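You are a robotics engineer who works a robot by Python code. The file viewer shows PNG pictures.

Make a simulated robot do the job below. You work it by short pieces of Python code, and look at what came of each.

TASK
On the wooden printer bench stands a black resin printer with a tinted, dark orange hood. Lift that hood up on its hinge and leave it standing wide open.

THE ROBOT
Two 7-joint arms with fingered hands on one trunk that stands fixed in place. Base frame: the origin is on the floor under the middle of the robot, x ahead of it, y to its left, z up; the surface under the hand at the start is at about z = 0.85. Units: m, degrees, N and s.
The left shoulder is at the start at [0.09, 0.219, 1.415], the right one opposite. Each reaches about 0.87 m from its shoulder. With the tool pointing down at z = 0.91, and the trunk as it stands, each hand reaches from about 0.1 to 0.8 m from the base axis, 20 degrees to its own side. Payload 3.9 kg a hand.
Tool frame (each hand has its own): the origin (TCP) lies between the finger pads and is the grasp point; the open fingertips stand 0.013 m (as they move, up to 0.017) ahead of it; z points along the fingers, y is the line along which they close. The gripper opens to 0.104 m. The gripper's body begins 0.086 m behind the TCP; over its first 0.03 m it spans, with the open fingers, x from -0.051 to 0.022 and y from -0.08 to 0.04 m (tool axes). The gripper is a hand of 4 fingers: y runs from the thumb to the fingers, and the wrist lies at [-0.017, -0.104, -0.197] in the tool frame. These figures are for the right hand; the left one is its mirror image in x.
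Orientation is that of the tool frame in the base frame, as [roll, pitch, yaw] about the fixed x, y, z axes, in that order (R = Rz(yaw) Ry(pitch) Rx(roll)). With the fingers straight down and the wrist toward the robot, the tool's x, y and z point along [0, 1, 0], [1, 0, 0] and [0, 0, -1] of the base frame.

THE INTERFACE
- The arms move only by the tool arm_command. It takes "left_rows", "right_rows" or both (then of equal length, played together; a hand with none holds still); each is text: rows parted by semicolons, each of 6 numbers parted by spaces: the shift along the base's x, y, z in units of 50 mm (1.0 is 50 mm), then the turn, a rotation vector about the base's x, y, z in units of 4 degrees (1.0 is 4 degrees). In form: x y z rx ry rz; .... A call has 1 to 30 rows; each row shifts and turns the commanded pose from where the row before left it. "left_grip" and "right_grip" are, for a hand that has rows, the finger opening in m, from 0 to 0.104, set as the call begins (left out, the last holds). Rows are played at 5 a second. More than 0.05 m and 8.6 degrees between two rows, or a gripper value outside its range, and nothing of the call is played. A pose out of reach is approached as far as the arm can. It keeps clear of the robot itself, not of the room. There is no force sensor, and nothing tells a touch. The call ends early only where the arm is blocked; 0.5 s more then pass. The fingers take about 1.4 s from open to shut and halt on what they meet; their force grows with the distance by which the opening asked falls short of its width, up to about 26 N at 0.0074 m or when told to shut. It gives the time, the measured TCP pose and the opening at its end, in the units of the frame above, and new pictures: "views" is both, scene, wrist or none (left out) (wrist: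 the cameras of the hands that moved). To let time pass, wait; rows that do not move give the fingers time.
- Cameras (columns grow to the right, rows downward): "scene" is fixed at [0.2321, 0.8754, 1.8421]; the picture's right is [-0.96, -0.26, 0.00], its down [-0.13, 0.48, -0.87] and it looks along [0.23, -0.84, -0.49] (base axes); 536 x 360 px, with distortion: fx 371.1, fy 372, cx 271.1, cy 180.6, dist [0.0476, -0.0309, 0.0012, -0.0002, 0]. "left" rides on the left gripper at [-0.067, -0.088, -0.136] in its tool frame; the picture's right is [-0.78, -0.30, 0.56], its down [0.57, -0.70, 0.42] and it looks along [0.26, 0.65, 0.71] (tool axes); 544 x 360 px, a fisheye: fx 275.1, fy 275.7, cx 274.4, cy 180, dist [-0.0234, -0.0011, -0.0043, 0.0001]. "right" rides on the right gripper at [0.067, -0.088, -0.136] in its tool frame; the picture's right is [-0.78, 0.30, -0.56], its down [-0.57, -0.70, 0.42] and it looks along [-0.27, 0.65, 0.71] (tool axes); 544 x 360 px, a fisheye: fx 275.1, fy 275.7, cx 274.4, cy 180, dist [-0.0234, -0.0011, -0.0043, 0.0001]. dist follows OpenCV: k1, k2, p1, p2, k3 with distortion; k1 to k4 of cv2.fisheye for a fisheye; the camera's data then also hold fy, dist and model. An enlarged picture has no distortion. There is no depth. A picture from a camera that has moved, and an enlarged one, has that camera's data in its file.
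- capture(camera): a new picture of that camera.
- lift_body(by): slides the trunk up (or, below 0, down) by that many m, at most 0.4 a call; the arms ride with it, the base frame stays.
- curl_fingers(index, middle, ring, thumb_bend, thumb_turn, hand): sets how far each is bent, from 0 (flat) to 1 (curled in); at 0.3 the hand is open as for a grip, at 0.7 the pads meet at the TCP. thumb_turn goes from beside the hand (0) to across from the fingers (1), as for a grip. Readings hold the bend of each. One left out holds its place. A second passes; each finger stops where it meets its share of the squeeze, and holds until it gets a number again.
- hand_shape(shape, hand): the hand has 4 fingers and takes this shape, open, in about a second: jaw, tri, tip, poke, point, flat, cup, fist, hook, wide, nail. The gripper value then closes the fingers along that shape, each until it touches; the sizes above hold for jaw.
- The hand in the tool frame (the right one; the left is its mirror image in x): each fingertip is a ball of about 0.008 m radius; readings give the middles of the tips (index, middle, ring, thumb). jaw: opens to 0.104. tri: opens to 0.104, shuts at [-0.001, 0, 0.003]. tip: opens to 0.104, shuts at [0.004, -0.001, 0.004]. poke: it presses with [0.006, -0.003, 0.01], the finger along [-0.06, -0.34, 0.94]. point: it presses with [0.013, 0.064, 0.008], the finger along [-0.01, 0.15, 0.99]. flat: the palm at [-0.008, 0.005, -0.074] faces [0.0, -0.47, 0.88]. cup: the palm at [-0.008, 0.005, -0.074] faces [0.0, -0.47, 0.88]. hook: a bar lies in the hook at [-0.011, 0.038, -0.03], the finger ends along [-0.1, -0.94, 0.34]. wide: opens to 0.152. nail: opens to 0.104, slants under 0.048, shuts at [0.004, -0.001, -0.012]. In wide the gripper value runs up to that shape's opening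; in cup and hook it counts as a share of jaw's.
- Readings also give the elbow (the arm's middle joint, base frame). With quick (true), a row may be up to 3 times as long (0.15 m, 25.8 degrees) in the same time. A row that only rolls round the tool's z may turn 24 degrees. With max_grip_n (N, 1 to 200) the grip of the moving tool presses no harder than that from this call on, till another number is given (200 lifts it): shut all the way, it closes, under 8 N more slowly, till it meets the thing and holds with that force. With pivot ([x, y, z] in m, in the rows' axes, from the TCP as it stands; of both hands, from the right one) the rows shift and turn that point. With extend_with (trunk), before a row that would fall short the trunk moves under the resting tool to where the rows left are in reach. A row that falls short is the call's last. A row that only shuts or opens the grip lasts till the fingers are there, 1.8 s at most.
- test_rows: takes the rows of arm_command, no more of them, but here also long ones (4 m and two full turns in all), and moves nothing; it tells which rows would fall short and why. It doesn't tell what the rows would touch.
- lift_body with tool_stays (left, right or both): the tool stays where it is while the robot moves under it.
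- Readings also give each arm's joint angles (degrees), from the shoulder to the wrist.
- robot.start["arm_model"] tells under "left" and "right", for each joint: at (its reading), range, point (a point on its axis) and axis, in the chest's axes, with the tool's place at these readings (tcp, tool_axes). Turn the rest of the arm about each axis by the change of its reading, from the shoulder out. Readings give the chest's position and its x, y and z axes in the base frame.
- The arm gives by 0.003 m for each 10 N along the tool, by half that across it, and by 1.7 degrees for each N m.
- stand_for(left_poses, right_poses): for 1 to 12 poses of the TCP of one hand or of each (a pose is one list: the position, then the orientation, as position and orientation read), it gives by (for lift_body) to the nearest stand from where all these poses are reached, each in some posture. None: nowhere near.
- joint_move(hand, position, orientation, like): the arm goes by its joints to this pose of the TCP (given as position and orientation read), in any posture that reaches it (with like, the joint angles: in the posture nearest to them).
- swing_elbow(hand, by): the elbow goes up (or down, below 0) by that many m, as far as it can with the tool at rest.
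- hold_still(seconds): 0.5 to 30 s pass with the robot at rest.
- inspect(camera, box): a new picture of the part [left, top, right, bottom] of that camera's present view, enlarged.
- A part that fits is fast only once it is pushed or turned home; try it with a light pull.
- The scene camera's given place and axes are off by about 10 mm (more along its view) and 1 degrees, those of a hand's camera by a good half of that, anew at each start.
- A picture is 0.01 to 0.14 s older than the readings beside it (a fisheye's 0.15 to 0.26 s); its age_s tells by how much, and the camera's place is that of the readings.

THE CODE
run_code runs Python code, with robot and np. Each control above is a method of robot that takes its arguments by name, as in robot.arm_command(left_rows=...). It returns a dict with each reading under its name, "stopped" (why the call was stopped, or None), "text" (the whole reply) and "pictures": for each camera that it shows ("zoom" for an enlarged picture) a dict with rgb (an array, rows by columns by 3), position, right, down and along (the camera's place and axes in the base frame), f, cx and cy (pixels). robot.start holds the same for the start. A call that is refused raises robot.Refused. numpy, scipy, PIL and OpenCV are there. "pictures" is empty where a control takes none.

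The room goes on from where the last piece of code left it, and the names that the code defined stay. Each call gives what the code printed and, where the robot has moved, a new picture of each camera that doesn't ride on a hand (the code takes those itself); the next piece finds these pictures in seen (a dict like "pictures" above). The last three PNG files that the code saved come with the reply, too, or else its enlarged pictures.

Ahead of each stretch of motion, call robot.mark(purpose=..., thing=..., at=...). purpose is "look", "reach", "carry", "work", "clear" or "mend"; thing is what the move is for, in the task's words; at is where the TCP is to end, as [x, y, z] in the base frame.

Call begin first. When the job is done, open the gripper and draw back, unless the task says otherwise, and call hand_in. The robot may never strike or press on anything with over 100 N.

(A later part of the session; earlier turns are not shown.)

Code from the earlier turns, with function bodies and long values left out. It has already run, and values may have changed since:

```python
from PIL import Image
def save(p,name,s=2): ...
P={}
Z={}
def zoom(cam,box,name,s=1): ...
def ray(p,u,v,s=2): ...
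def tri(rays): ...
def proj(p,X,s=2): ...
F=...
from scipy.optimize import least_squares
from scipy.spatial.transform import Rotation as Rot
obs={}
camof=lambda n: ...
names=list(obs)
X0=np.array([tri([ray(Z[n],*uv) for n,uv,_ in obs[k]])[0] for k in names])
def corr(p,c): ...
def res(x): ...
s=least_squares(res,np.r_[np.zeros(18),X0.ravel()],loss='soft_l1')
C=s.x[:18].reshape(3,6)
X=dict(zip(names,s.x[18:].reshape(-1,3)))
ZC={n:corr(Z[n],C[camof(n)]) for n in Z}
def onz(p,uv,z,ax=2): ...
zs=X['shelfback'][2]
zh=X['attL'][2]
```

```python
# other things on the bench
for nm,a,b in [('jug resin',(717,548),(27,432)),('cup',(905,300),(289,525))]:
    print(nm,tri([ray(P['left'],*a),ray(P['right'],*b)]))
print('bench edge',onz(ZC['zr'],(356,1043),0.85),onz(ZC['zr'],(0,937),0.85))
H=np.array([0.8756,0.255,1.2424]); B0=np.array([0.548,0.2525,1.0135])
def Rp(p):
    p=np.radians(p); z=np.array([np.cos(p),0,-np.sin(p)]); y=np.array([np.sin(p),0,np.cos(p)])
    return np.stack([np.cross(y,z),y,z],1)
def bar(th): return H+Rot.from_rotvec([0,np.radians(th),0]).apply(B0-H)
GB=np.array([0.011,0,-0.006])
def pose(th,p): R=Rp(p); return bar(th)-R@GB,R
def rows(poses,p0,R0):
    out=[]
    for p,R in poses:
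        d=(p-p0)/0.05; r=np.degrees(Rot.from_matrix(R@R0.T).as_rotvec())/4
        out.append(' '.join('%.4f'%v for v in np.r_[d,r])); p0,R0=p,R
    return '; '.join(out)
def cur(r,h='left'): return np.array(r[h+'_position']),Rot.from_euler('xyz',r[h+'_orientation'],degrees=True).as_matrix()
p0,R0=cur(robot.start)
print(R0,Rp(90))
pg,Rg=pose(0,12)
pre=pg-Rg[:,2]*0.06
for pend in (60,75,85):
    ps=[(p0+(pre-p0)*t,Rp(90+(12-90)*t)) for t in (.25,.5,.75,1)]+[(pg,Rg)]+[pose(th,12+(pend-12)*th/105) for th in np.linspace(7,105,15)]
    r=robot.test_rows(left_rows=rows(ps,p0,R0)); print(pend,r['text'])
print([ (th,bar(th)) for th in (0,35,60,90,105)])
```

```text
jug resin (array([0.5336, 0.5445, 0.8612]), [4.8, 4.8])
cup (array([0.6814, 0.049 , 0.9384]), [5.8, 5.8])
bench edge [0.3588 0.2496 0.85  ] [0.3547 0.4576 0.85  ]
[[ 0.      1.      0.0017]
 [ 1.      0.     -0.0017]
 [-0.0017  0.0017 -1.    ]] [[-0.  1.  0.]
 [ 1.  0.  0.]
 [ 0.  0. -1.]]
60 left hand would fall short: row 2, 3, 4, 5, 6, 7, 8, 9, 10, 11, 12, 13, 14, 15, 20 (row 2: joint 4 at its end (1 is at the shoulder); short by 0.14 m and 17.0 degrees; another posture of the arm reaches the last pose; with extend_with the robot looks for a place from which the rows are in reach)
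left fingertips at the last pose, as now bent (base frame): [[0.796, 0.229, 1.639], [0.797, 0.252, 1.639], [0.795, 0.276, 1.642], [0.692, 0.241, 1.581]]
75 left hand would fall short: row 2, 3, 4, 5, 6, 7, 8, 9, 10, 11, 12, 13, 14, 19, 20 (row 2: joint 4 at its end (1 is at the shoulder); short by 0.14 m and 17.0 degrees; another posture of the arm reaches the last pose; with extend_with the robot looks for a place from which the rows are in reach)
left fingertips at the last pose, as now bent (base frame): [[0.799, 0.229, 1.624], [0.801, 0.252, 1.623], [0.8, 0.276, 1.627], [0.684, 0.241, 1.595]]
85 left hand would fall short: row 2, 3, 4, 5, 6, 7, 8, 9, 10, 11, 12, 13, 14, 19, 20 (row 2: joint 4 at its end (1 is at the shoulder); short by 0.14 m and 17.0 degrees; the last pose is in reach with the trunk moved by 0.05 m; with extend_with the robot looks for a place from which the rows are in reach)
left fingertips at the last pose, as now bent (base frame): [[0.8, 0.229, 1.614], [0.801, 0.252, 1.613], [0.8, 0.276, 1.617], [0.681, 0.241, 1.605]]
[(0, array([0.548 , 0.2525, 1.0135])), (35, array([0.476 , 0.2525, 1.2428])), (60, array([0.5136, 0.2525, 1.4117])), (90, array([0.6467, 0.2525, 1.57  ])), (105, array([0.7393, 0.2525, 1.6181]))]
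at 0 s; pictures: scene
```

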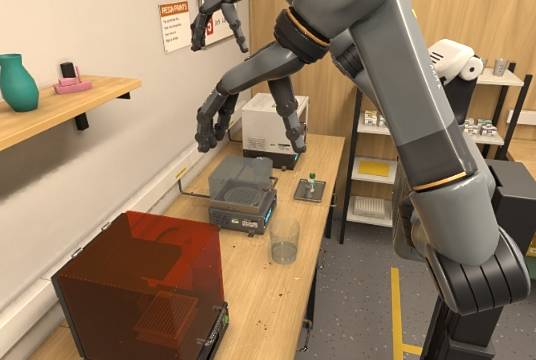

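```python
AM=robot.start['arm_model']; CH0=np.array(robot.start['chest position'])
def fk(h,q,dz=0,full=False):
    m=AM[h];R=np.eye(3);t=np.zeros(3);pts=[];axs=[]
    for i in range(7):
        a=np.array(m['axis'][i]);a=a/np.linalg.norm(a);p=np.array(m['point'][i])
        pts.append(R@p+t+CH0+[0,0,dz]);axs.append(R@a)
        Ri=Rot.from_rotvec(a*np.radians(q[i]-m['at'][i])).as_matrix()
        t=R@(p-Ri@p)+t;R=R@Ri
    tcp=R@np.array(m['tcp'])+t+CH0+[0,0,dz];Rt=R@np.array(m['tool_axes']).T
    return (tcp,Rt,np.array(pts),np.array(axs)) if full else (tcp,Rt)
def ik(h,p,R,q0,dz=0,margin=3,w=0.02,it=60):
    rg=np.array(AM[h]['range']);lo=rg[:,0]+margin;hi=rg[:,1]-margin;q=np.clip(np.array(q0,float),lo,hi)
    for _ in range(it):
        t,Rt,pts,axs=fk(h,q,dz,True)
        e=np.r_[p-t,0.3*Rot.from_matrix(R@Rt.T).as_rotvec()]
        if np.linalg.norm(e)<1e-4:break
        J=np.vstack([np.cross(axs,t-pts).T,0.3*axs.T]);free=np.ones(7,bool)
        for __ in range(3):
            Jf=J*free;dq=np.degrees(Jf.T@np.linalg.solve(Jf@Jf.T+w**2*np.eye(6),e))
            dq*=min(1,15/(np.abs(dq).max()+1e-9))
            bad=((q+dq<lo)&(q<=lo+1e-6))|((q+dq>hi)&(q>=hi-1e-6))
            if not (bad&free).any():break
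            free&=~bad
        q=np.clip(q+dq,lo,hi)
    return q,np.linalg.norm(e)
rng=np.random.default_rng(0)
def sols(h,p,R,dz=0,n=25):
    rg=np.array(AM[h]['range']);out=[]
    for _ in range(n):
        q,e=ik(h,p,R,rng.uniform(rg[:,0],rg[:,1]),dz)
        if e<1e-3: out.append(q)
    return out
np.set_printoptions(precision=3,suppress=True,linewidth=160)
print(fk('left',AM['left']['at'],full=True))
for th,p in [(0,12),(20,20),(35,30),(50,40),(70,50),(90,65),(105,70)]:
    ss=sols('left',*pose(th,p))
    print(th,p,len(ss))
    for q in sorted(ss,key=lambda q:fk('left',q,full=True)[2][3][2])[::max(1,len(ss)//5)]:
        f=fk('left',q,full=True);print('   ',np.round(q),f[2][3],f[2][5])
```

```text
(array([0.371, 0.427, 1.635]), array([[ 0.001,  1.   ,  0.002],
       [ 1.   , -0.001, -0.001],
       [-0.001,  0.002, -1.   ]]), array([[0.069, 0.154, 1.402],
       [0.089, 0.22 , 1.416],
       [0.084, 0.302, 1.443],
       [0.087, 0.486, 1.531],
       [0.138, 0.473, 1.631],
       [0.266, 0.445, 1.832],
       [0.299, 0.445, 1.788]]), array([[ 0.   , -0.955, -0.296],
       [ 0.308, -0.281,  0.909],
       [ 0.055, -0.948, -0.312],
       [ 0.883,  0.192, -0.428],
       [-0.469,  0.368, -0.803],
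       [-0.315, -0.919, -0.237],
       [-0.603,  0.001,  0.798]]))
0 12 9
    [ -12.  -10.   21.   86.  145.  -50. -149.] [0.04  0.183 1.116] [0.34  0.258 0.951]
    [ -11.  -13.   24.   86.  141.  -51. -146.] [0.043 0.171 1.117] [0.34  0.258 0.951]
    [ -8. -18.  16.  73. -31.  54.  14.] [0.063 0.144 1.123] [0.34  0.258 0.951]
    [  -8.  -19.   31.   88.  130.  -54. -141.] [0.056 0.142 1.123] [0.34  0.258 0.951]
    [  -5.   30.  -24.   72. -138.  -58.  169.] [0.072 0.357 1.144] [0.34  0.258 0.951]
    [  6.  44. -56.  91.  78.  71. -42.] [0.118 0.407 1.181] [0.34  0.258 0.951]
    [ 18.  48. -71.  69. -95. -81. 158.] [0.167 0.413 1.203] [0.34  0.258 0.951]
    [ 28.  49. -88.  69. -82. -89. 158.] [0.204 0.414 1.224] [0.34  0.258 0.951]
    [  41.   48. -109.   70.  -67.  -99.  161.] [0.246 0.403 1.247] [0.34  0.258 0.951]
20 20 13
    [-32. -17.  -2. 113. -43.  28.  31.] [-0.043  0.132  1.148] [0.275 0.258 1.106]
    [-31. -20.  -0. 112. -48.  30.  35.] [-0.036  0.119  1.151] [0.275 0.258 1.106]
    [ -17.   55.  -30.  111. -102.  -51.  141.] [0.02  0.452 1.229] [0.275 0.258 1.106]
    [  1.  73. -51. 133. 103.  70. -61.] [0.09  0.493 1.295] [0.275 0.258 1.106]
    [ 25.  77. -84. 112. -77. -83. 142.] [0.155 0.492 1.326] [0.275 0.258 1.106]
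    [  65.   71. -131.  113.  -62. -102.  150.] [0.251 0.459 1.383] [0.275 0.258 1.106]
    [  76.   67. -132.  131.  125.  109.  -46.] [0.283 0.436 1.41 ] [0.275 0.258 1.106]
35 30 13
    [-33.   4. -14. 141. -22. -13.  19.] [-0.07   0.227  1.144] [0.259 0.258 1.248]
    [-33.   4. -14. 141. -22. -13.  20.] [-0.07   0.227  1.144] [0.259 0.258 1.248]
    [-33.   9. -13. 138. -37. -11.  38.] [-0.07   0.251  1.146] [0.259 0.258 1.248]
    [ -32.   13.    8.  138. -139.   11.  158.] [-0.071  0.281  1.151] [0.259 0.258 1.248]
    [-25.  68. -18. 135. -68. -46. 116.] [0.007 0.486 1.293] [0.259 0.258 1.248]
    [  77.   98. -130.  138.  -60.  -79.  140.] [0.152 0.498 1.468] [0.259 0.258 1.248]
    [  90.   95. -144.  138.  -59.  -82.  142.] [0.166 0.492 1.481] [0.259 0.258 1.248]
50 40 0
70 50 10
    [ 51. -15.  15. 133. -17. -99. -14.] [0.297 0.122 1.236] [0.346 0.258 1.551]
    [ 54. -20.  18. 133. -21. -98. -20.] [0.294 0.096 1.25 ] [0.346 0.258 1.551]
    [-41. 109.  56. 137.  36. -50.  85.] [0.09  0.494 1.505] [0.346 0.258 1.551]
    [  96.  111.  -68.  129. -119.   48. -118.] [0.096 0.491 1.521] [0.346 0.258 1.551]
    [ 31. 126. -19. 141.  34. -38.  99.] [0.061 0.461 1.57 ] [0.346 0.258 1.551]
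90 65 19
    [ 84.  -5.  49. 100. 155. 104. 147.] [0.367 0.137 1.387] [0.471 0.258 1.699]
    [ 76.  69. -31. 104.  58. -83.  45.] [0.28  0.434 1.461] [0.471 0.258 1.699]
    [ 90.  81. -52. 106.  67. -72.  51.] [0.24  0.449 1.513] [0.471 0.258 1.699]
    [ -56.  138.   88.   74.  -88.   57. -153.] [0.196 0.417 1.57 ] [0.471 0.258 1.699]
    [-33. 139.  58.  97.  89. -49.  53.] [0.165 0.406 1.604] [0.471 0.258 1.699]
    [ -25.  144.   42.   76.  -63.   44. -157.] [0.162 0.385 1.623] [0.471 0.258 1.699]
    [158.  -5. 139.  84. -97. -50. -43.] [0.202 0.054 1.649] [0.471 0.258 1.699]
105 70 8
    [105.   5.  65.  63. 140.  88. 150.] [0.364 0.157 1.5  ] [0.576 0.258 1.761]
    [116.  -0.  86.  66. 122.  80. 142.] [0.342 0.122 1.536] [0.576 0.258 1.761]
    [115.   3.  69.  45. -51. -80. -16.] [0.342 0.132 1.544] [0.576 0.258 1.761]
    [118.   2.  75.  44. -56. -78. -17.] [0.338 0.129 1.551] [0.576 0.258 1.761]
    [129.   0. 107.  67. 106.  70. 137.] [0.313 0.108 1.58 ] [0.576 0.258 1.761]
    [ 135.   60. -114.   67.  104.  -53.   34.] [0.256 0.336 1.636] [0.576 0.258 1.761]
    [ 136.   59. -116.   67.  106.  -52.   33.] [0.253 0.333 1.639] [0.576 0.258 1.761]
    [147.  13. 142.  66.  72.  51. 138.] [0.259 0.144 1.657] [0.576 0.258 1.761]
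at 0 s; pictures: none, as the robot has not moved
```

```python
from scipy.interpolate import CubicSpline, PchipInterpolator
def pitch_of(th,p_s=12,p_e=80):
    # turns with the hood at first, then eases off to p_e
    return float(PchipInterpolator([0,20,40,55,75,105],[p_s,p_s+20,p_s+40,p_s+52,p_e-6,p_e])(th))
def approach(p0,pre,ts,p_s=12):
    cs=CubicSpline([0,.35,.7,1],[p0,[0.445,0.435,1.50+ (p0[2]-1.715)*0.5],[0.465,0.345,1.22],pre],bc_type='natural')
    return [(cs(t),Rp(90+(p_s-90)*t)) for t in ts]
SH=np.array([0.089,0.22,1.416])
for dz in (0.06,0.08):
    d=np.array([0,0,dz])
    pg,Rg=pose(0,12);pre=pg-Rg[:,2]*0.06
    ps=approach(p0+d,pre,np.linspace(0,1,9)[1:])+[(pg,Rg)]+[pose(th,pitch_of(th)) for th in np.linspace(5,105,21)]
    print([round(float(np.linalg.norm(p+R@[0.017,-0.104,-0.197]-SH-d)),3) for p,R in ps])
    r=robot.test_rows(left_rows=rows([(p-d,R) for p,R in ps],p0,R0)); print(dz,r['text'])
```

```text
[0.441, 0.376, 0.309, 0.261, 0.272, 0.343, 0.44, 0.548, 0.583, 0.529, 0.477, 0.425, 0.374, 0.326, 0.282, 0.247, 0.223, 0.214, 0.22, 0.239, 0.267, 0.301, 0.338, 0.375, 0.414, 0.453, 0.492, 0.53, 0.568, 0.603]
0.06 left hand would fall short: row 4, 5, 6, 7, 8, 9, 10, 11, 12, 13, 14, 15, 16, 17, 18, 19, 20, 21, 22, 23, 24, 25, 26, 27, 28, 29, 30 (row 4: the arm would meet the robot's body; short by 0.022 m and 2.0 degrees; another posture of the arm reaches the last pose; with extend_with the robot looks for a place from which the rows are in reach)
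left fingertips at the last pose, as now bent (base frame): [[0.8, 0.229, 1.559], [0.801, 0.252, 1.558], [0.8, 0.276, 1.562], [0.682, 0.241, 1.541]]
[0.438, 0.371, 0.305, 0.262, 0.282, 0.359, 0.459, 0.567, 0.601, 0.548, 0.495, 0.442, 0.391, 0.343, 0.298, 0.26, 0.234, 0.22, 0.222, 0.237, 0.262, 0.294, 0.33, 0.366, 0.404, 0.443, 0.482, 0.52, 0.557, 0.593]
0.08 left hand would fall short: row 4, 5, 6, 7, 8, 9, 10, 11, 12, 13, 14, 15, 16, 17, 18, 19, 20, 21, 22, 23, 24, 25, 26, 27, 28, 29, 30 (row 4: the arm would meet the robot's body; short by 0.031 m and 3.0 degrees; another posture of the arm reaches the last pose; with extend_with the robot looks for a place from which the rows are in reach)
left fingertips at the last pose, as now bent (base frame): [[0.8, 0.229, 1.539], [0.801, 0.252, 1.538], [0.8, 0.276, 1.542], [0.682, 0.241, 1.52]]
at 0 s; pictures: scene
```

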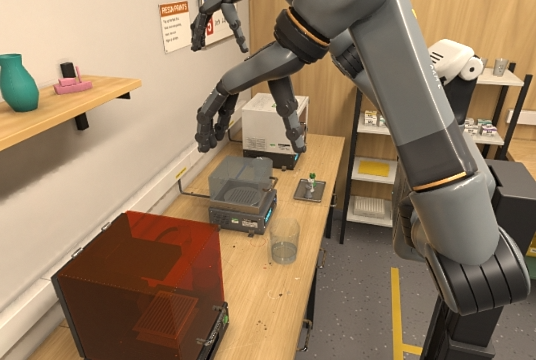

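```python
def P6(p,R): return list(map(float,np.r_[p,Rot.from_matrix(R).as_euler('xyz',degrees=True)]))
for th in (0,20,30,40,45,50,55,60,70,90,105):
    out=[]
    for p in (pitch_of(th)-25,pitch_of(th)-12,pitch_of(th),pitch_of(th)+12):
        r=robot.stand_for(left_poses=[P6(*pose(th,p))])
        out.append((round(p),r.get('by')))
    print(th,out)
print(r)
r=robot.stand_for(left_poses=[P6(*pose(th,pitch_of(th))) for th in (0,15,30,40,45,50,55,60,70,80,90,105)]);print(r['text'])
```

```text
0 [(-13, -0.2), (0, -0.1), (12, -0.1), (24, 0.0)]
20 [(7, 0.0), (20, 0.0), (32, 0.0), (44, 0.0)]
30 [(17, 0.0), (30, 0.0), (42, 0.0), (54, 0.0)]
40 [(27, 0.0), (40, 0.0), (52, -0.1), (64, 0.0)]
45 [(31, 0.0), (44, -0.1), (56, 0.0), (68, 0.0)]
50 [(35, -0.1), (48, 0.0), (60, 0.0), (72, 0.0)]
55 [(39, -0.1), (52, 0.0), (64, 0.0), (76, 0.0)]
60 [(42, 0.0), (55, 0.0), (67, 0.0), (79, 0.0)]
70 [(47, 0.0), (60, 0.0), (72, 0.0), (84, 0.0)]
90 [(53, 0.0), (66, 0.0), (78, 0.0), (90, 0.0)]
105 [(55, 0.0), (68, 0.0), (80, None), (92, None)]
{'stopped': None, 'text': 'by: None', 'by': None, 'pictures': {}}
by: None
at 0 s; pictures: scene
```

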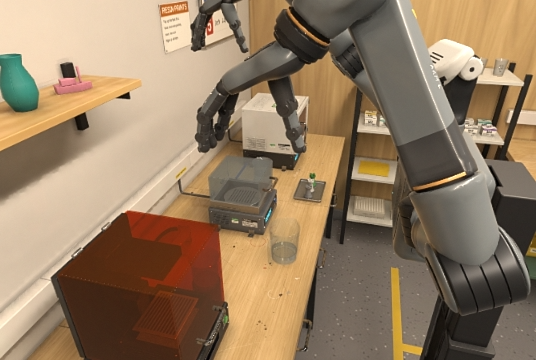

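```python
import re,time
def tst(ps,dz=0,h='left'):
    d=np.array([0,0,dz]); a,b=cur(robot.start,h)
    r=robot.test_rows(**{h+'_rows':rows([(p-d,R) for p,R in ps],a,b)})
    return r
def short(r): return r['text'].split('\n')[0][:260]
t0=time.time()
for ymid in (0.43,0.5,0.58):
  for xmid in (0.42,0.5):
    for pm in (70,50):
      ps=[(np.array([xmid,ymid,1.40]),Rp(pm)),(np.array([xmid,ymid-0.03,1.18]),Rp((pm+20)/2)),(pose(0,20)[0]-Rp(20)[:,2]*0.06,Rp(20)),pose(0,20)]
      r=tst(ps); print(ymid,xmid,pm,short(r))
print(r.keys(),time.time()-t0)
```

```text
0.43 0.42 70 left hand would fall short: row 2, 3, 4 (row 2: joint 4 at its end (1 is at the shoulder); short by 0.196 m and 22.0 degrees; another posture of the arm reaches the last pose; with extend_with the robot looks for a place from which the rows are in reach)
0.43 0.42 50 left hand would fall short: row 1, 2, 3, 4 (row 1: joint 4 at its end (1 is at the shoulder); short by 0.046 m and 8.0 degrees; another posture of the arm reaches the last pose; with extend_with the robot looks for a place from which the rows are in reach)
0.43 0.5 70 every row is in reach
0.43 0.5 50 every row is in reach
0.5 0.42 70 left hand would fall short: row 3 (row 3: the arm would meet the robot's body; short by 0.049 m and 4.0 degrees; another posture of the arm reaches the last pose; with extend_with the robot looks for a place from which the rows are in reach)
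0.5 0.42 50 left hand would fall short: row 3 (row 3: the arm would meet the robot's body; short by 0.023 m and 1.0 degrees; another posture of the arm reaches the last pose; with extend_with the robot looks for a place from which the rows are in reach)
0.5 0.5 70 every row is in reach
0.5 0.5 50 every row is in reach
0.58 0.42 70 left hand would fall short: row 3 (row 3: the arm would meet the robot's body; short by 0.029 m and 2.0 degrees; another posture of the arm reaches the last pose; with extend_with the robot looks for a place from which the rows are in reach)
0.58 0.42 50 left hand would fall short: row 3 (row 3: the arm would meet the robot's body; short by 0.175 m and 8.0 degrees; another posture of the arm reaches the last pose; with extend_with the robot looks for a place from which the rows are in reach)
0.58 0.5 70 left hand would fall short: row 2, 3, 4 (row 2: joint 2, 3, 5 at its end (1 is at the shoulder); short by 0.007 m and 1.0 degrees; another posture of the arm reaches the last pose; with extend_with the robot looks for a place from which the rows are in reach)
0.58 0.5 50 left hand would fall short: row 3 (row 3: the arm would meet the robot's body; short by 0.022 m and 1.0 degrees; another posture of the arm reaches the last pose; with extend_with the robot looks for a place from which the rows are in reach)
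dict_keys(['stopped', 'text', 'left hand would fall short', 'left fingertips at the last pose, as now bent (base frame)', 'pictures']) 3.6141703128814697
at 0 s; pictures: scene
```

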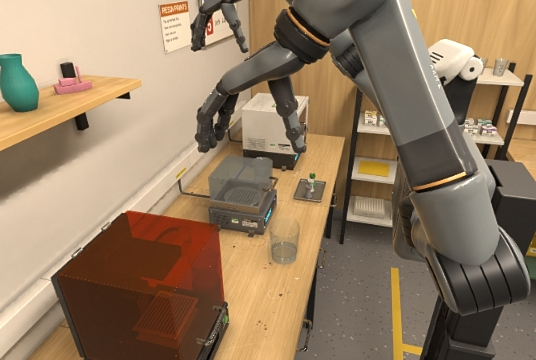

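```python
def prof(ps,pe,lag=0):
    return PchipInterpolator([0,20,40,55,75,105],[ps,min(ps+20-lag*.5,pe-8),min(ps+40-lag,pe-6),min(ps+52-lag,pe-4),pe-2,pe])
for dz in (0,0.08,-0.08):
  for p_s,pe,lag in ((12,68,0),(20,68,0),(20,75,0),(28,72,0),(20,62,12),(20,50,25)):
    f=prof(p_s,pe,lag)
    ps=[(np.array([0.5,0.45,1.40+dz]),Rp(60)),(np.array([0.5,0.40,1.18]),Rp(38)),(pose(0,p_s)[0]-Rp(p_s)[:,2]*0.06,Rp(p_s)),pose(0,p_s)]+[pose(th,float(f(th))) for th in np.linspace(5,105,21)]
    r=tst(ps,dz); print(dz,p_s,pe,lag,short(r)[:230])
```

```text
0 12 68 0 left hand would fall short: row 8, 11, 12, 13, 14, 15, 16, 17, 18, 19, 24, 25 (row 8: the arm would meet the robot's body; short by 0.007 m and 1.0 degrees; another posture of the arm reaches the last pose; with extend_with the ro
0 20 68 0 left hand would fall short: row 7, 11, 12, 13, 14, 15, 16, 17, 18, 24, 25 (row 7: the arm would meet the robot's body; short by 0.006 m and 1.0 degrees; another posture of the arm reaches the last pose; with extend_with the robot 
0 20 75 0 left hand would fall short: row 7, 11, 12, 13, 14, 15, 16, 17, 18, 23, 24, 25 (row 7: the arm would meet the robot's body; short by 0.006 m and 1.0 degrees; another posture of the arm reaches the last pose; with extend_with the ro
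0 28 72 0 left hand would fall short: row 10, 11, 12, 13, 14, 15, 16, 17, 24, 25 (row 10: joint 4 at its end (1 is at the shoulder); short by 0.01 m and 2.0 degrees; another posture of the arm reaches the last pose; with extend_with the rob
0 20 62 12 left hand would fall short: row 8, 11, 12, 13, 14, 15, 16, 17, 18, 25 (row 8: the arm would meet the robot's body; short by 0.017 m and 2.0 degrees; another posture of the arm reaches the last pose; with extend_with the robot look
0 20 50 25 left hand would fall short: row 9, 13, 14, 15, 16, 17 (row 9: the arm would meet the robot's body; short by 0.01 m and 1.0 degrees; another posture of the arm reaches the last pose; with extend_with the robot looks for a place fro
0.08 12 68 0 left hand would fall short: row 13, 14, 15, 16, 17, 18, 19, 20 (row 13: joint 3, 4 at its end (1 is at the shoulder); short by 0.017 m and 3.0 degrees; another posture of the arm reaches the last pose; with extend_with the robot l
0.08 20 68 0 left hand would fall short: row 13, 14, 15, 16, 17, 18, 19, 20 (row 13: joint 3, 4 at its end (1 is at the shoulder); short by 0.034 m and 2.0 degrees; another posture of the arm reaches the last pose; with extend_with the robot l
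0.08 20 75 0 left hand would fall short: row 13, 14, 15, 16, 17, 18, 19, 20 (row 13: joint 3, 4 at its end (1 is at the shoulder); short by 0.034 m and 5.0 degrees; another posture of the arm reaches the last pose; with extend_with the robot l
0.08 28 72 0 left hand would fall short: row 12, 13, 14, 15, 16, 17, 18, 19, 20 (row 12: joint 3, 4 at its end (1 is at the shoulder); short by 0.012 m and 1.0 degrees; another posture of the arm reaches the last pose; with extend_with the rob
0.08 20 62 12 left hand would fall short: row 13, 14, 15, 16, 17, 18, 19, 20 (row 13: joint 3, 4 at its end (1 is at the shoulder); short by 0.006 m and 1.0 degrees; another posture of the arm reaches the last pose; with extend_with the robot l
0.08 20 50 25 left hand would fall short: row 14, 15, 16, 17, 18 (row 14: joint 3, 4 at its end (1 is at the shoulder); short by 0.005 m and 1.0 degrees; another posture of the arm reaches the last pose; with extend_with the robot looks for a p
-0.08 12 68 0 left hand would fall short: row 10, 11, 12, 13, 14, 15, 16, 17, 18, 19, 20, 21, 22, 23, 24 (row 10: joint 3, 4 at its end (1 is at the shoulder); short by 0.024 m and 4.0 degrees; another posture of the arm reaches the last pose; 
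-0.08 20 68 0 left hand would fall short: row 9, 10, 11, 12, 13, 14, 15, 16, 17, 18, 19, 20, 21, 22, 23, 24 (row 9: joint 3, 4 at its end (1 is at the shoulder); short by 0.008 m and 1.0 degrees; another posture of the arm reaches the last pose
-0.08 20 75 0 left hand would fall short: row 9, 10, 11, 12, 13, 14, 15, 16, 17, 18, 19, 20, 21, 22, 23, 24, 25 (row 9: joint 4 at its end (1 is at the shoulder); short by 0.009 m and 1.0 degrees; the last pose is in reach with the trunk moved 
-0.08 28 72 0 left hand would fall short: row 9, 10, 11, 12, 13, 14, 15, 16, 17, 18, 19, 20, 21, 22, 23, 24, 25 (row 9: joint 3, 4 at its end (1 is at the shoulder); short by 0.022 m and 3.0 degrees; the last pose is in reach with the trunk mov
-0.08 20 62 12 left hand would fall short: row 10, 11, 12, 13, 14, 15, 16, 17, 18, 19, 20, 21, 22, 23 (row 10: joint 3, 4 at its end (1 is at the shoulder); short by 0.024 m and 3.0 degrees; another posture of the arm reaches the last pose; with
-0.08 20 50 25 left hand would fall short: row 11, 12, 13, 14, 15, 16, 17, 18, 19, 20, 21, 22 (row 11: joint 3, 4 at its end (1 is at the shoulder); short by 0.031 m and 2.0 degrees; another posture of the arm reaches the last pose; with extend_
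at 0 s; pictures: scene
```

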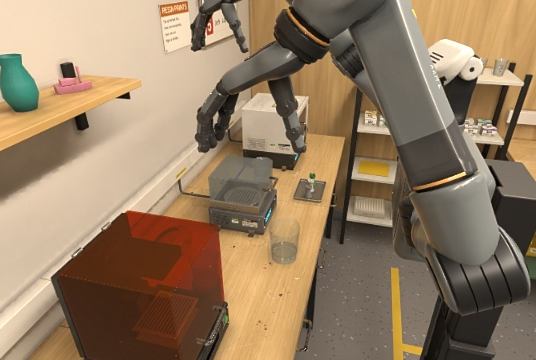

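```python
def Rpy(p,psi): return Rp(p)@Rot.from_rotvec([0,-np.radians(psi),0]).as_matrix()
print(Rpy(0,30))
def pose2(th,p,psi,gb=np.array([0.002,0,-0.007]),yb=0.2525):
    R=Rpy(p,psi); b=bar(th); b[1]=yb; return b-R@gb,R
for dz in (0,0.08):
 for psi in (20,30,40):
  for p_s,pe,lag in ((15,68,0),(15,55,15)):
    f=prof(p_s,pe,lag)
    g=pose2(0,p_s,psi)
    ps=[(np.array([0.5,0.42,1.40+dz]),Rpy(60,psi*.4)),(np.array([0.5,0.36,1.18]),Rpy(35,psi*.75)),(g[0]-g[1][:,2]*0.06,g[1]),g]+[pose2(th,float(f(th)),psi) for th in np.linspace(5,105,21)]
    r=tst(ps,dz); print(dz,psi,p_s,pe,lag,short(r)[:200])
```

```text
[[ 0.5    0.     0.866]
 [ 0.866  0.    -0.5  ]
 [ 0.     1.     0.   ]]
0 20 15 68 0 left hand would fall short: row 25 (row 25: joint 2 at its end (1 is at the shoulder); short by 0.036 m and 0.0 degrees; another posture of the arm reaches the last pose; with extend_with the robot lo
0 20 15 55 15 every row is in reach
0 30 15 68 0 left hand would fall short: row 25 (row 25: joint 1, 2 at its end (1 is at the shoulder); short by 0.032 m and 0.0 degrees; another posture of the arm reaches the last pose; with extend_with the robot
0 30 15 55 15 every row is in reach
0 40 15 68 0 left hand would fall short: row 25 (row 25: joint 1, 2 at its end (1 is at the shoulder); short by 0.03 m and 0.0 degrees; another posture of the arm reaches the last pose; with extend_with the robot 
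0 40 15 55 15 every row is in reach
0.08 20 15 68 0 left hand would fall short: row 25 (row 25: joint 1, 2 at its end (1 is at the shoulder); short by 0.007 m and 0.0 degrees; another posture of the arm reaches the last pose; with extend_with the robot
0.08 20 15 55 15 every row is in reach
0.08 30 15 68 0 every row is in reach
0.08 30 15 55 15 every row is in reach
0.08 40 15 68 0 every row is in reach
0.08 40 15 55 15 every row is in reach
at 0 s; pictures: scene
```

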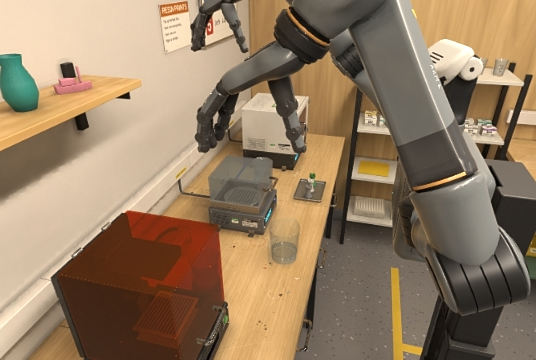

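```python
def prof2(p_s,pe,k=0.8):
    return PchipInterpolator([0,25,50,75,95,115],[p_s,p_s+25*k,min(p_s+50*k,pe-12),pe-3,pe,pe])
def appr(p0,g,psi,p_s,ts,back=0.055):
    pre=g[0]-Rp(p_s)[:,2]*back
    cs=CubicSpline([0,.36,.72,1],[p0,[0.49,0.415,p0[2]*0.65+pre[2]*0.35],[0.495,0.335,p0[2]*0.26+pre[2]*0.74],pre],bc_type='natural')
    return [(cs(t),Rpy(90+(p_s-90)*t,psi*t)) for t in ts]
for dz in (0,0.08):
 for psi in (20,25):
  for p_s,pe,k in ((10,62,0.8),(10,68,0.8),(10,68,1.0)):
   out=[]
   for dx in (-0.015,0,0.01):
    f=prof2(p_s,pe,k);o=np.array([dx,0,0])
    g=pose2(0,p_s,psi);g=(g[0]+o,g[1])
    ps=appr(p0+[0,0,dz],g,psi,p_s,np.linspace(0,1,8)[1:])+[g]+[(pose2(th,float(f(th)),psi)[0]+o,pose2(th,float(f(th)),psi)[1]) for th in np.linspace(5,110,22)]
    r=tst(ps,dz); out.append(short(r).replace('left hand would fall short: ','')[:62])
   print(dz,psi,p_s,pe,k,out)
```

```text
0 20 10 62 0.8 ['row 29, 30 (row 29: joint 2 at its end (1 is at the shoulder);', 'row 29, 30 (row 29: joint 2 at its end (1 is at the shoulder);', 'row 29, 30 (row 29: joint 2 at its end (1 is at the shoulder);']
0 20 10 68 0.8 ['row 29, 30 (row 29: joint 2 at its end (1 is at the shoulder);', 'row 29, 30 (row 29: joint 1, 2 at its end (1 is at the shoulde', 'row 28, 29, 30 (row 28: joint 2 at its end (1 is at the should']
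0 20 10 68 1.0 ['row 18, 19, 20, 29, 30 (row 18: joint 1, 4 at its end (1 is at', 'row 29, 30 (row 29: joint 1, 2 at its end (1 is at the shoulde', 'row 28, 29, 30 (row 28: joint 2 at its end (1 is at the should']
0 25 10 62 0.8 ['row 29, 30 (row 29: joint 2 at its end (1 is at the shoulder);', 'row 29, 30 (row 29: joint 2 at its end (1 is at the shoulder);', 'row 29, 30 (row 29: joint 2 at its end (1 is at the shoulder);']
0 25 10 68 0.8 ['row 29, 30 (row 29: joint 2 at its end (1 is at the shoulder);', 'row 29, 30 (row 29: joint 2 at its end (1 is at the shoulder);', 'row 28, 29, 30 (row 28: joint 2 at its end (1 is at the should']
0 25 10 68 1.0 ['row 29, 30 (row 29: joint 2 at its end (1 is at the shoulder);', 'row 29, 30 (row 29: joint 2 at its end (1 is at the shoulder);', 'row 28, 29, 30 (row 28: joint 2 at its end (1 is at the should']
0.08 20 10 62 0.8 ['row 30 (row 30: joint 1, 2 at its end (1 is at the shoulder); ', 'row 30 (row 30: joint 1, 2 at its end (1 is at the shoulder); ', 'every row is in reach']
0.08 20 10 68 0.8 ['row 30 (row 30: joint 1, 2 at its end (1 is at the shoulder); ', 'row 29, 30 (row 29: joint 1, 2 at its end (1 is at the shoulde', 'every row is in reach']
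0.08 20 10 68 1.0 ['row 30 (row 30: joint 2 at its end (1 is at the shoulder); sho', 'row 29, 30 (row 29: joint 1, 2 at its end (1 is at the shoulde', 'row 29, 30 (row 29: joint 1, 2 at its end (1 is at the shoulde']
0.08 25 10 62 0.8 ['row 30 (row 30: joint 1, 2 at its end (1 is at the shoulder); ', 'row 30 (row 30: joint 1, 2 at its end (1 is at the shoulder); ', 'every row is in reach']
0.08 25 10 68 0.8 ['row 30 (row 30: joint 1, 2 at its end (1 is at the shoulder); ', 'row 29, 30 (row 29: joint 1, 2 at its end (1 is at the shoulde', 'every row is in reach']
0.08 25 10 68 1.0 ['row 30 (row 30: joint 1, 2 at its end (1 is at the shoulder); ', 'row 29, 30 (row 29: joint 1, 2 at its end (1 is at the shoulde', 'every row is in reach']
at 0 s; pictures: scene
```

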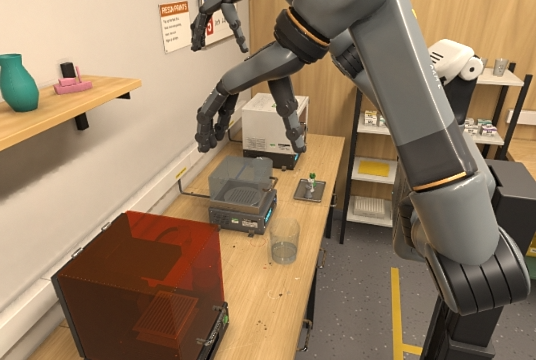

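```python
PSI=25;PS=10
def ease(n,a=0.25):
    t=(np.arange(n)+0.5)/n; v=np.minimum(1,np.minimum(t,1-t)/a); v=np.sin(v*np.pi/2); return np.cumsum(v)/v.sum()
g=pose2(0,PS,PSI)
ps=appr(p0,g,PSI,PS,ease(21))
print(max(np.linalg.norm(b[0]-a[0]) for a,b in zip(ps,ps[1:])), ps[-1][0])
f=prof2(PS,62,0.8)
rw=rows(ps,p0,R0)
r=robot.test_rows(left_rows=rw);print(r['text'])
if 'every row' in r['text']:
    robot.mark(purpose='reach',thing='handle of the orange hood',at=[float(v) for v in g[0]])
    last=robot.arm_command(left_rows=rw,left_grip=0.04,views='wrist')
    print(last['text']); cmd=ps[-1]
    PL=robot.capture(camera='left')['pictures']['left'];save(PL,'left.png')
```

```text
0.04168851535160939 [0.499 0.248 1.022]
every row is in reach
left fingertips at the last pose, as now bent (base frame): [[0.508, 0.235, 1.08], [0.519, 0.256, 1.079], [0.525, 0.279, 1.078], [0.491, 0.247, 0.962]]
clock: 4.7
left_position: [0.5026, 0.2485, 1.0212]
left_orientation: [99.0, 4.4, 65.6]
left_gripper_width: 0.0401
left_shape: jaw
left_bend: [0.55, 0.55, 0.55, 0.56, 1.0]
left_fingertips: [[-0.0088, 0.0275, 0.0039], [0.0112, 0.0277, 0.0028], [0.0324, 0.0287, 0.0], [0.0002, -0.0291, 0.0034]]
left_joint angles: [18.7, 59.3, -81.3, 90.3, 71.8, 83.9, -16.4]
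left_elbow: [0.1558, 0.4528, 1.2423]
right_position: [0.5834, 0.0181, 1.6797]
right_orientation: [180.0, 0.0, 90.0]
right_gripper_width: 0.1036
right_shape: jaw
right_bend: [0.3, 0.3, 0.3, 0.3, 0.98]
right_fingertips: [[0.0113, 0.0593, 0.0032], [-0.0112, 0.0599, 0.0038], [-0.0344, 0.0589, 0.0003], [0.0002, -0.0603, 0.0008]]
right_joint angles: [132.9, 28.3, -66.3, 45.8, 87.4, -102.9, 47.0]
right_elbow: [0.2903, -0.1816, 1.6388]
left joints allow a turn about the tool's z of: [360.0, -120.0]
trunk travel left (down, up): [-0.854, 0.086]
chest position: [0.0022, 0.0008, 1.4013]
chest axes: [[1.0, 0.0, -0.0003], [0.0, 1.0, -0.0001], [0.0003, 0.0001, 1.0]]
at 5 s; pictures: scene, left.png
```

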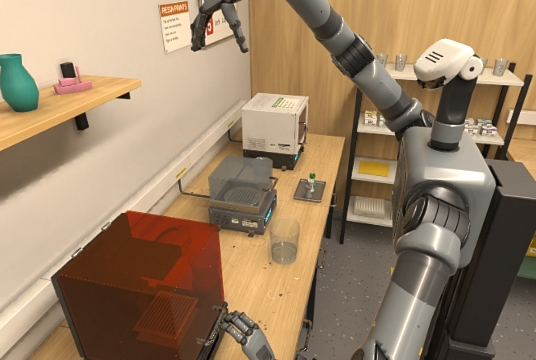

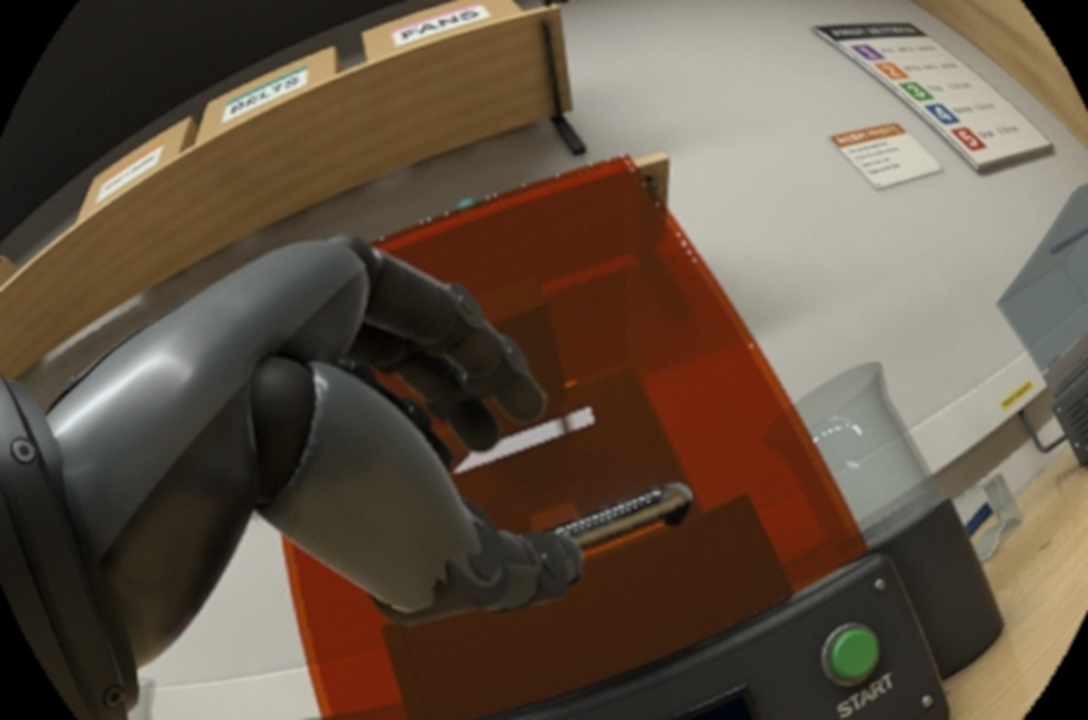

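```python
from PIL import ImageDraw
def corr_hand(p,cam_i,R_now,R_then):
    c=C[cam_i];M=R_now@R_then.T
    return corr(p,np.r_[M@c[:3],M@c[3:]])
pn,Rn=cur(last)
zoom('left',[220,150,460,360],'gl',2); zoom('scene',[190,285,290,360],'gs',2); zoom('right',[10,210,130,310],'gr',2)
ZC['gl']=corr_hand(Z['gl'],1,Rn,R0);ZC['gs']=corr(Z['gs'],C[0]);ZC['gr']=corr(Z['gr'],C[2])
tips=pn+np.array(last['left_fingertips'])@Rn.T
barpts=np.array([[0.548,y,1.0135] for y in np.linspace(0.21,0.295,6)]+[X['attL'],X['attR'],X['green'],X['screwRT'],X['screwRB']])
for n in('gl','gs','gr'):
    im=Image.open(n+'.png');d=ImageDraw.Draw(im)
    for pts,col in((tips,'cyan'),(barpts,'yellow')):
        for u,v in proj(ZC[n],pts):d.ellipse([u-3,v-3,u+3,v+3],fill=col)
    print(n,proj(ZC[n],barpts[-3:]),proj(ZC[n],tips))
    im.save(n+'.png')
```

```text
gl (544, 544, 3) {'position': array([0.337, 0.244, 0.961]), 'right': array([ 0.128, -0.939, -0.319]), 'down': array([ 0.498,  0.339, -0.798]), 'along': array([ 0.858, -0.057,  0.511]), 'f': 426.9, 'cx': 101.9, 'cy': 86.2, 'age_s': 0.248}
gs (357, 536, 3) {'position': array([0.232, 0.875, 1.842]), 'right': array([-0.965, -0.263,  0.   ]), 'down': array([-0.13 ,  0.476, -0.87 ]), 'along': array([ 0.229, -0.839, -0.493]), 'f': 1802.2, 'cx': 417.9, 'cy': -502.5, 'age_s': 0.083}
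gr (544, 544, 3) {'position': array([0.493, 0.086, 1.817]), 'right': array([ 0.296, -0.776,  0.557]), 'down': array([-0.702, -0.572, -0.424]), 'along': array([ 0.648, -0.266, -0.714]), 'f': 439.3, 'cx': 801.6, 'cy': 48.4, 'age_s': 0.178}
gl [[ 811.427  734.255]
 [ 829.272  583.57 ]
 [1052.567  923.325]] [[198.208 234.319]
 [128.248 279.61 ]
 [ 52.233 320.574]
 [247.228 487.452]]
gs [[404.605 331.525]
 [412.283 216.559]
 [422.931 355.491]] [[472.067 299.352]
 [422.88  350.236]
 [372.665 406.225]
 [495.166 467.326]]
gr [[920.019 477.014]
 [958.314 481.103]
 [956.967 488.95 ]] [[684.535 491.061]
 [663.143 464.907]
 [636.592 438.611]
 [678.559 504.829]]
at 5 s; pictures: gl.png, gs.png, gr.png
```

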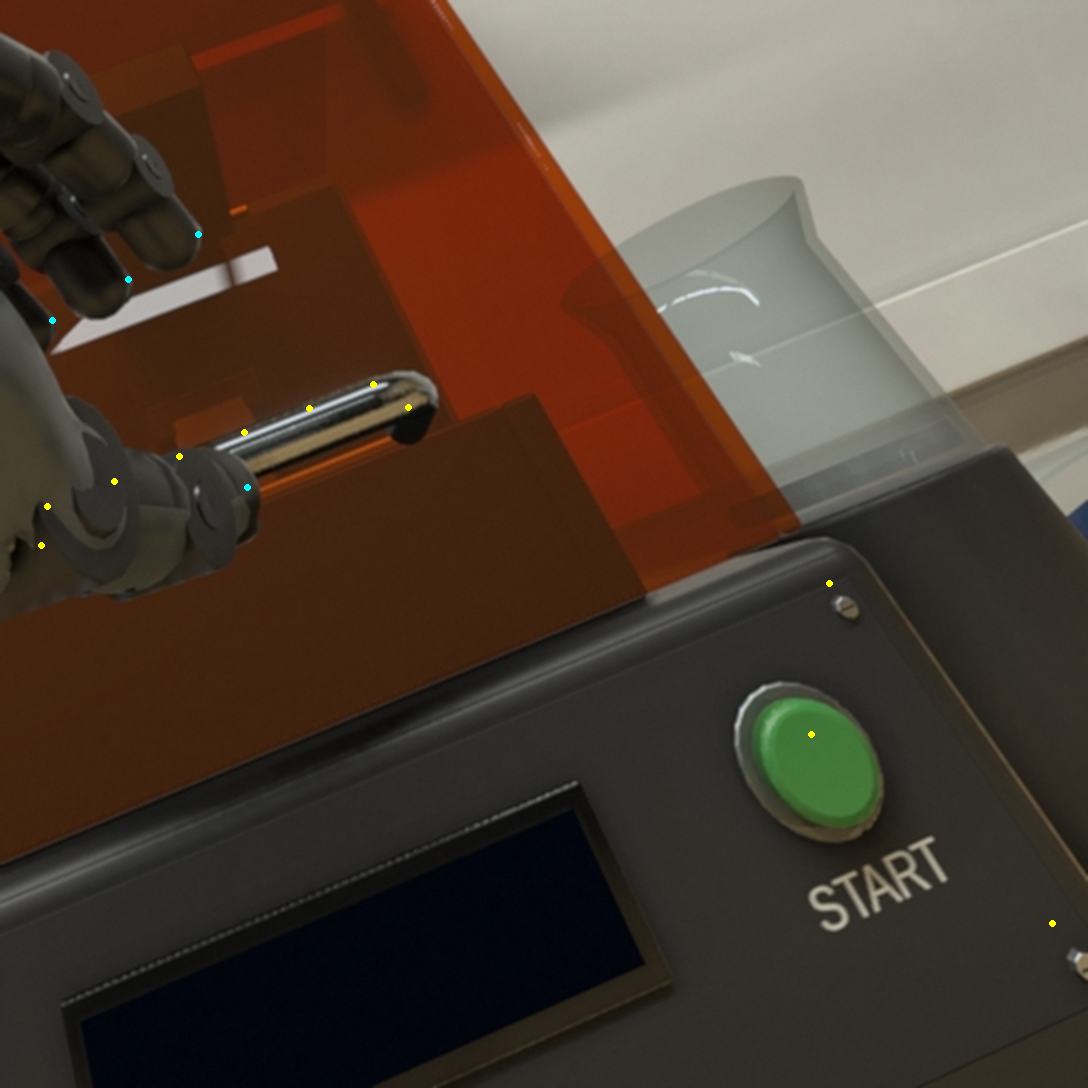

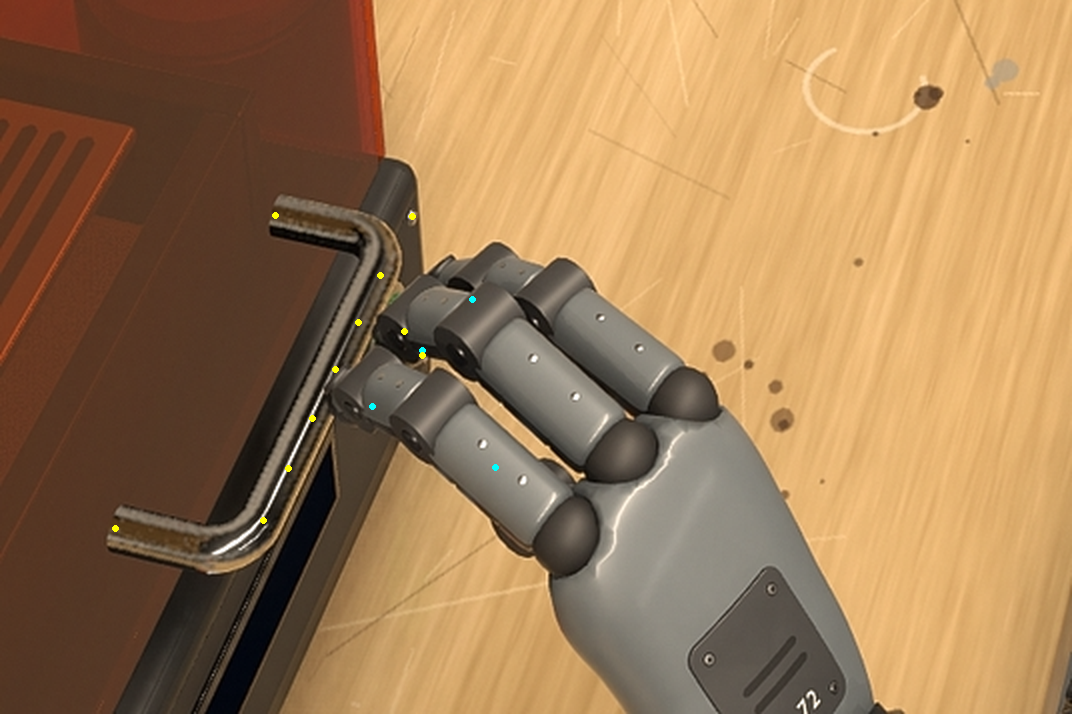

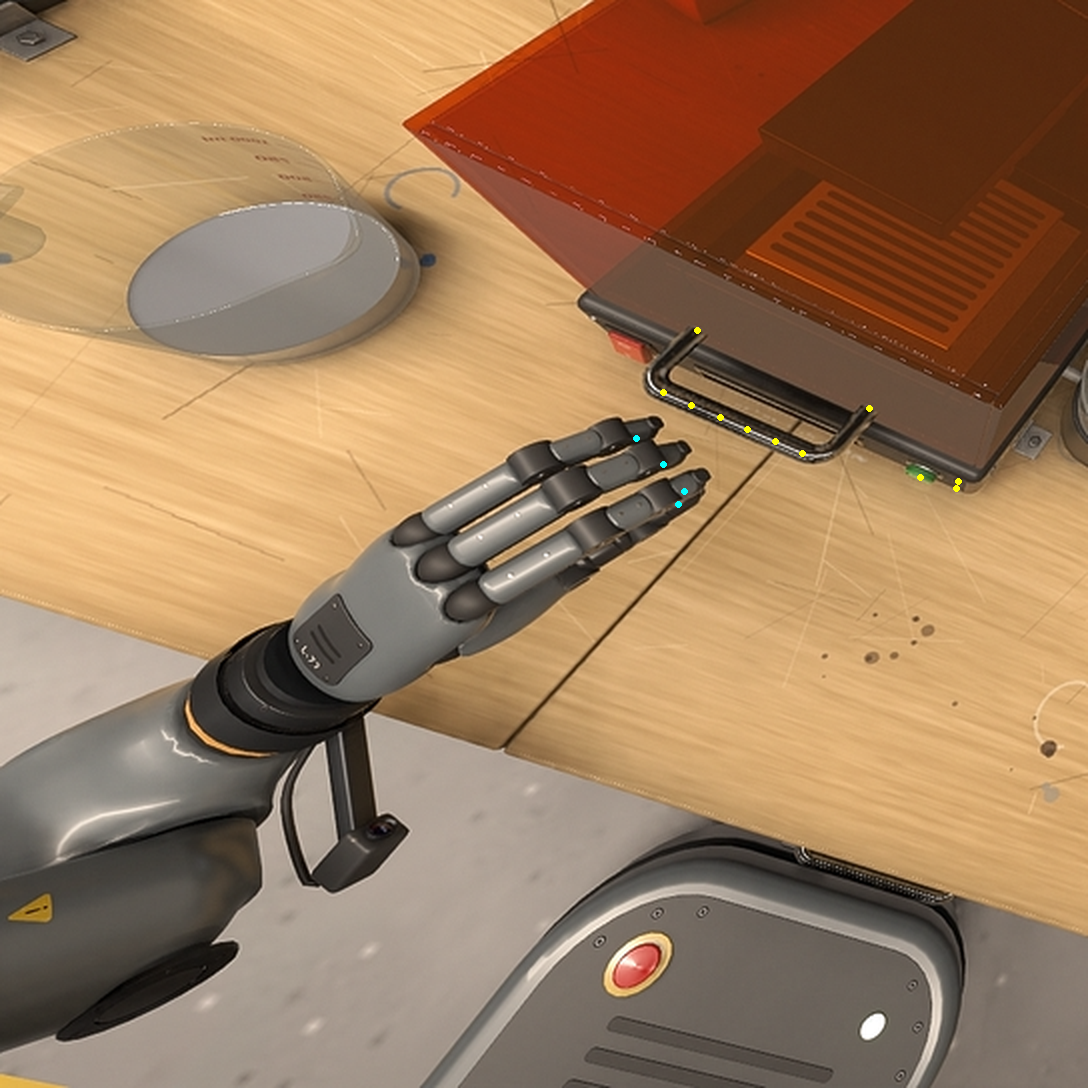

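```python
zoom('left',[225,160,355,300],'fl',2); zoom('right',[50,235,100,285],'fr',2); zoom('left',[380,260,490,360],'pl',2)
ZC['fl']=corr_hand(Z['fl'],1,Rn,R0);ZC['fr']=corr(Z['fr'],C[2])
for n in('fl','fr'):
    print(n,proj(ZC[n],tips),proj(Z[n],tips))
```

```text
fl (544, 544, 3) {'position': array([0.337, 0.244, 0.961]), 'right': array([ 0.128, -0.939, -0.319]), 'down': array([ 0.498,  0.339, -0.798]), 'along': array([ 0.858, -0.057,  0.511]), 'f': 973.1, 'cx': 208.3, 'cy': 72.9, 'age_s': 0.248}
fr (544, 544, 3) {'position': array([0.493, 0.086, 1.817]), 'right': array([ 0.296, -0.776,  0.557]), 'down': array([-0.702, -0.572, -0.424]), 'along': array([ 0.648, -0.266, -0.714]), 'f': 1249.9, 'cx': 1492.3, 'cy': -225.9, 'age_s': 0.178}
pl (544, 544, 3) {'position': array([0.337, 0.244, 0.961]), 'right': array([ 0.128, -0.939, -0.319]), 'down': array([ 0.498,  0.339, -0.798]), 'along': array([ 0.858, -0.057,  0.511]), 'f': 581.0, 'cx': -243.8, 'cy': -148.3, 'age_s': 0.248}
fl [[403.214 286.302]
 [243.742 389.54 ]
 [ 70.47  482.917]
 [514.954 863.307]] [[405.075 276.955]
 [244.124 382.166]
 [ 69.337 477.345]
 [520.836 861.325]]
fr [[369.883 669.031]
 [309.019 594.618]
 [233.476 519.801]
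 [352.882 708.204]] [[358.363 653.464]
 [298.95  578.424]
 [224.969 502.822]
 [339.653 693.922]]
at 5 s; pictures: fl.png, fr.png, pl.png
```

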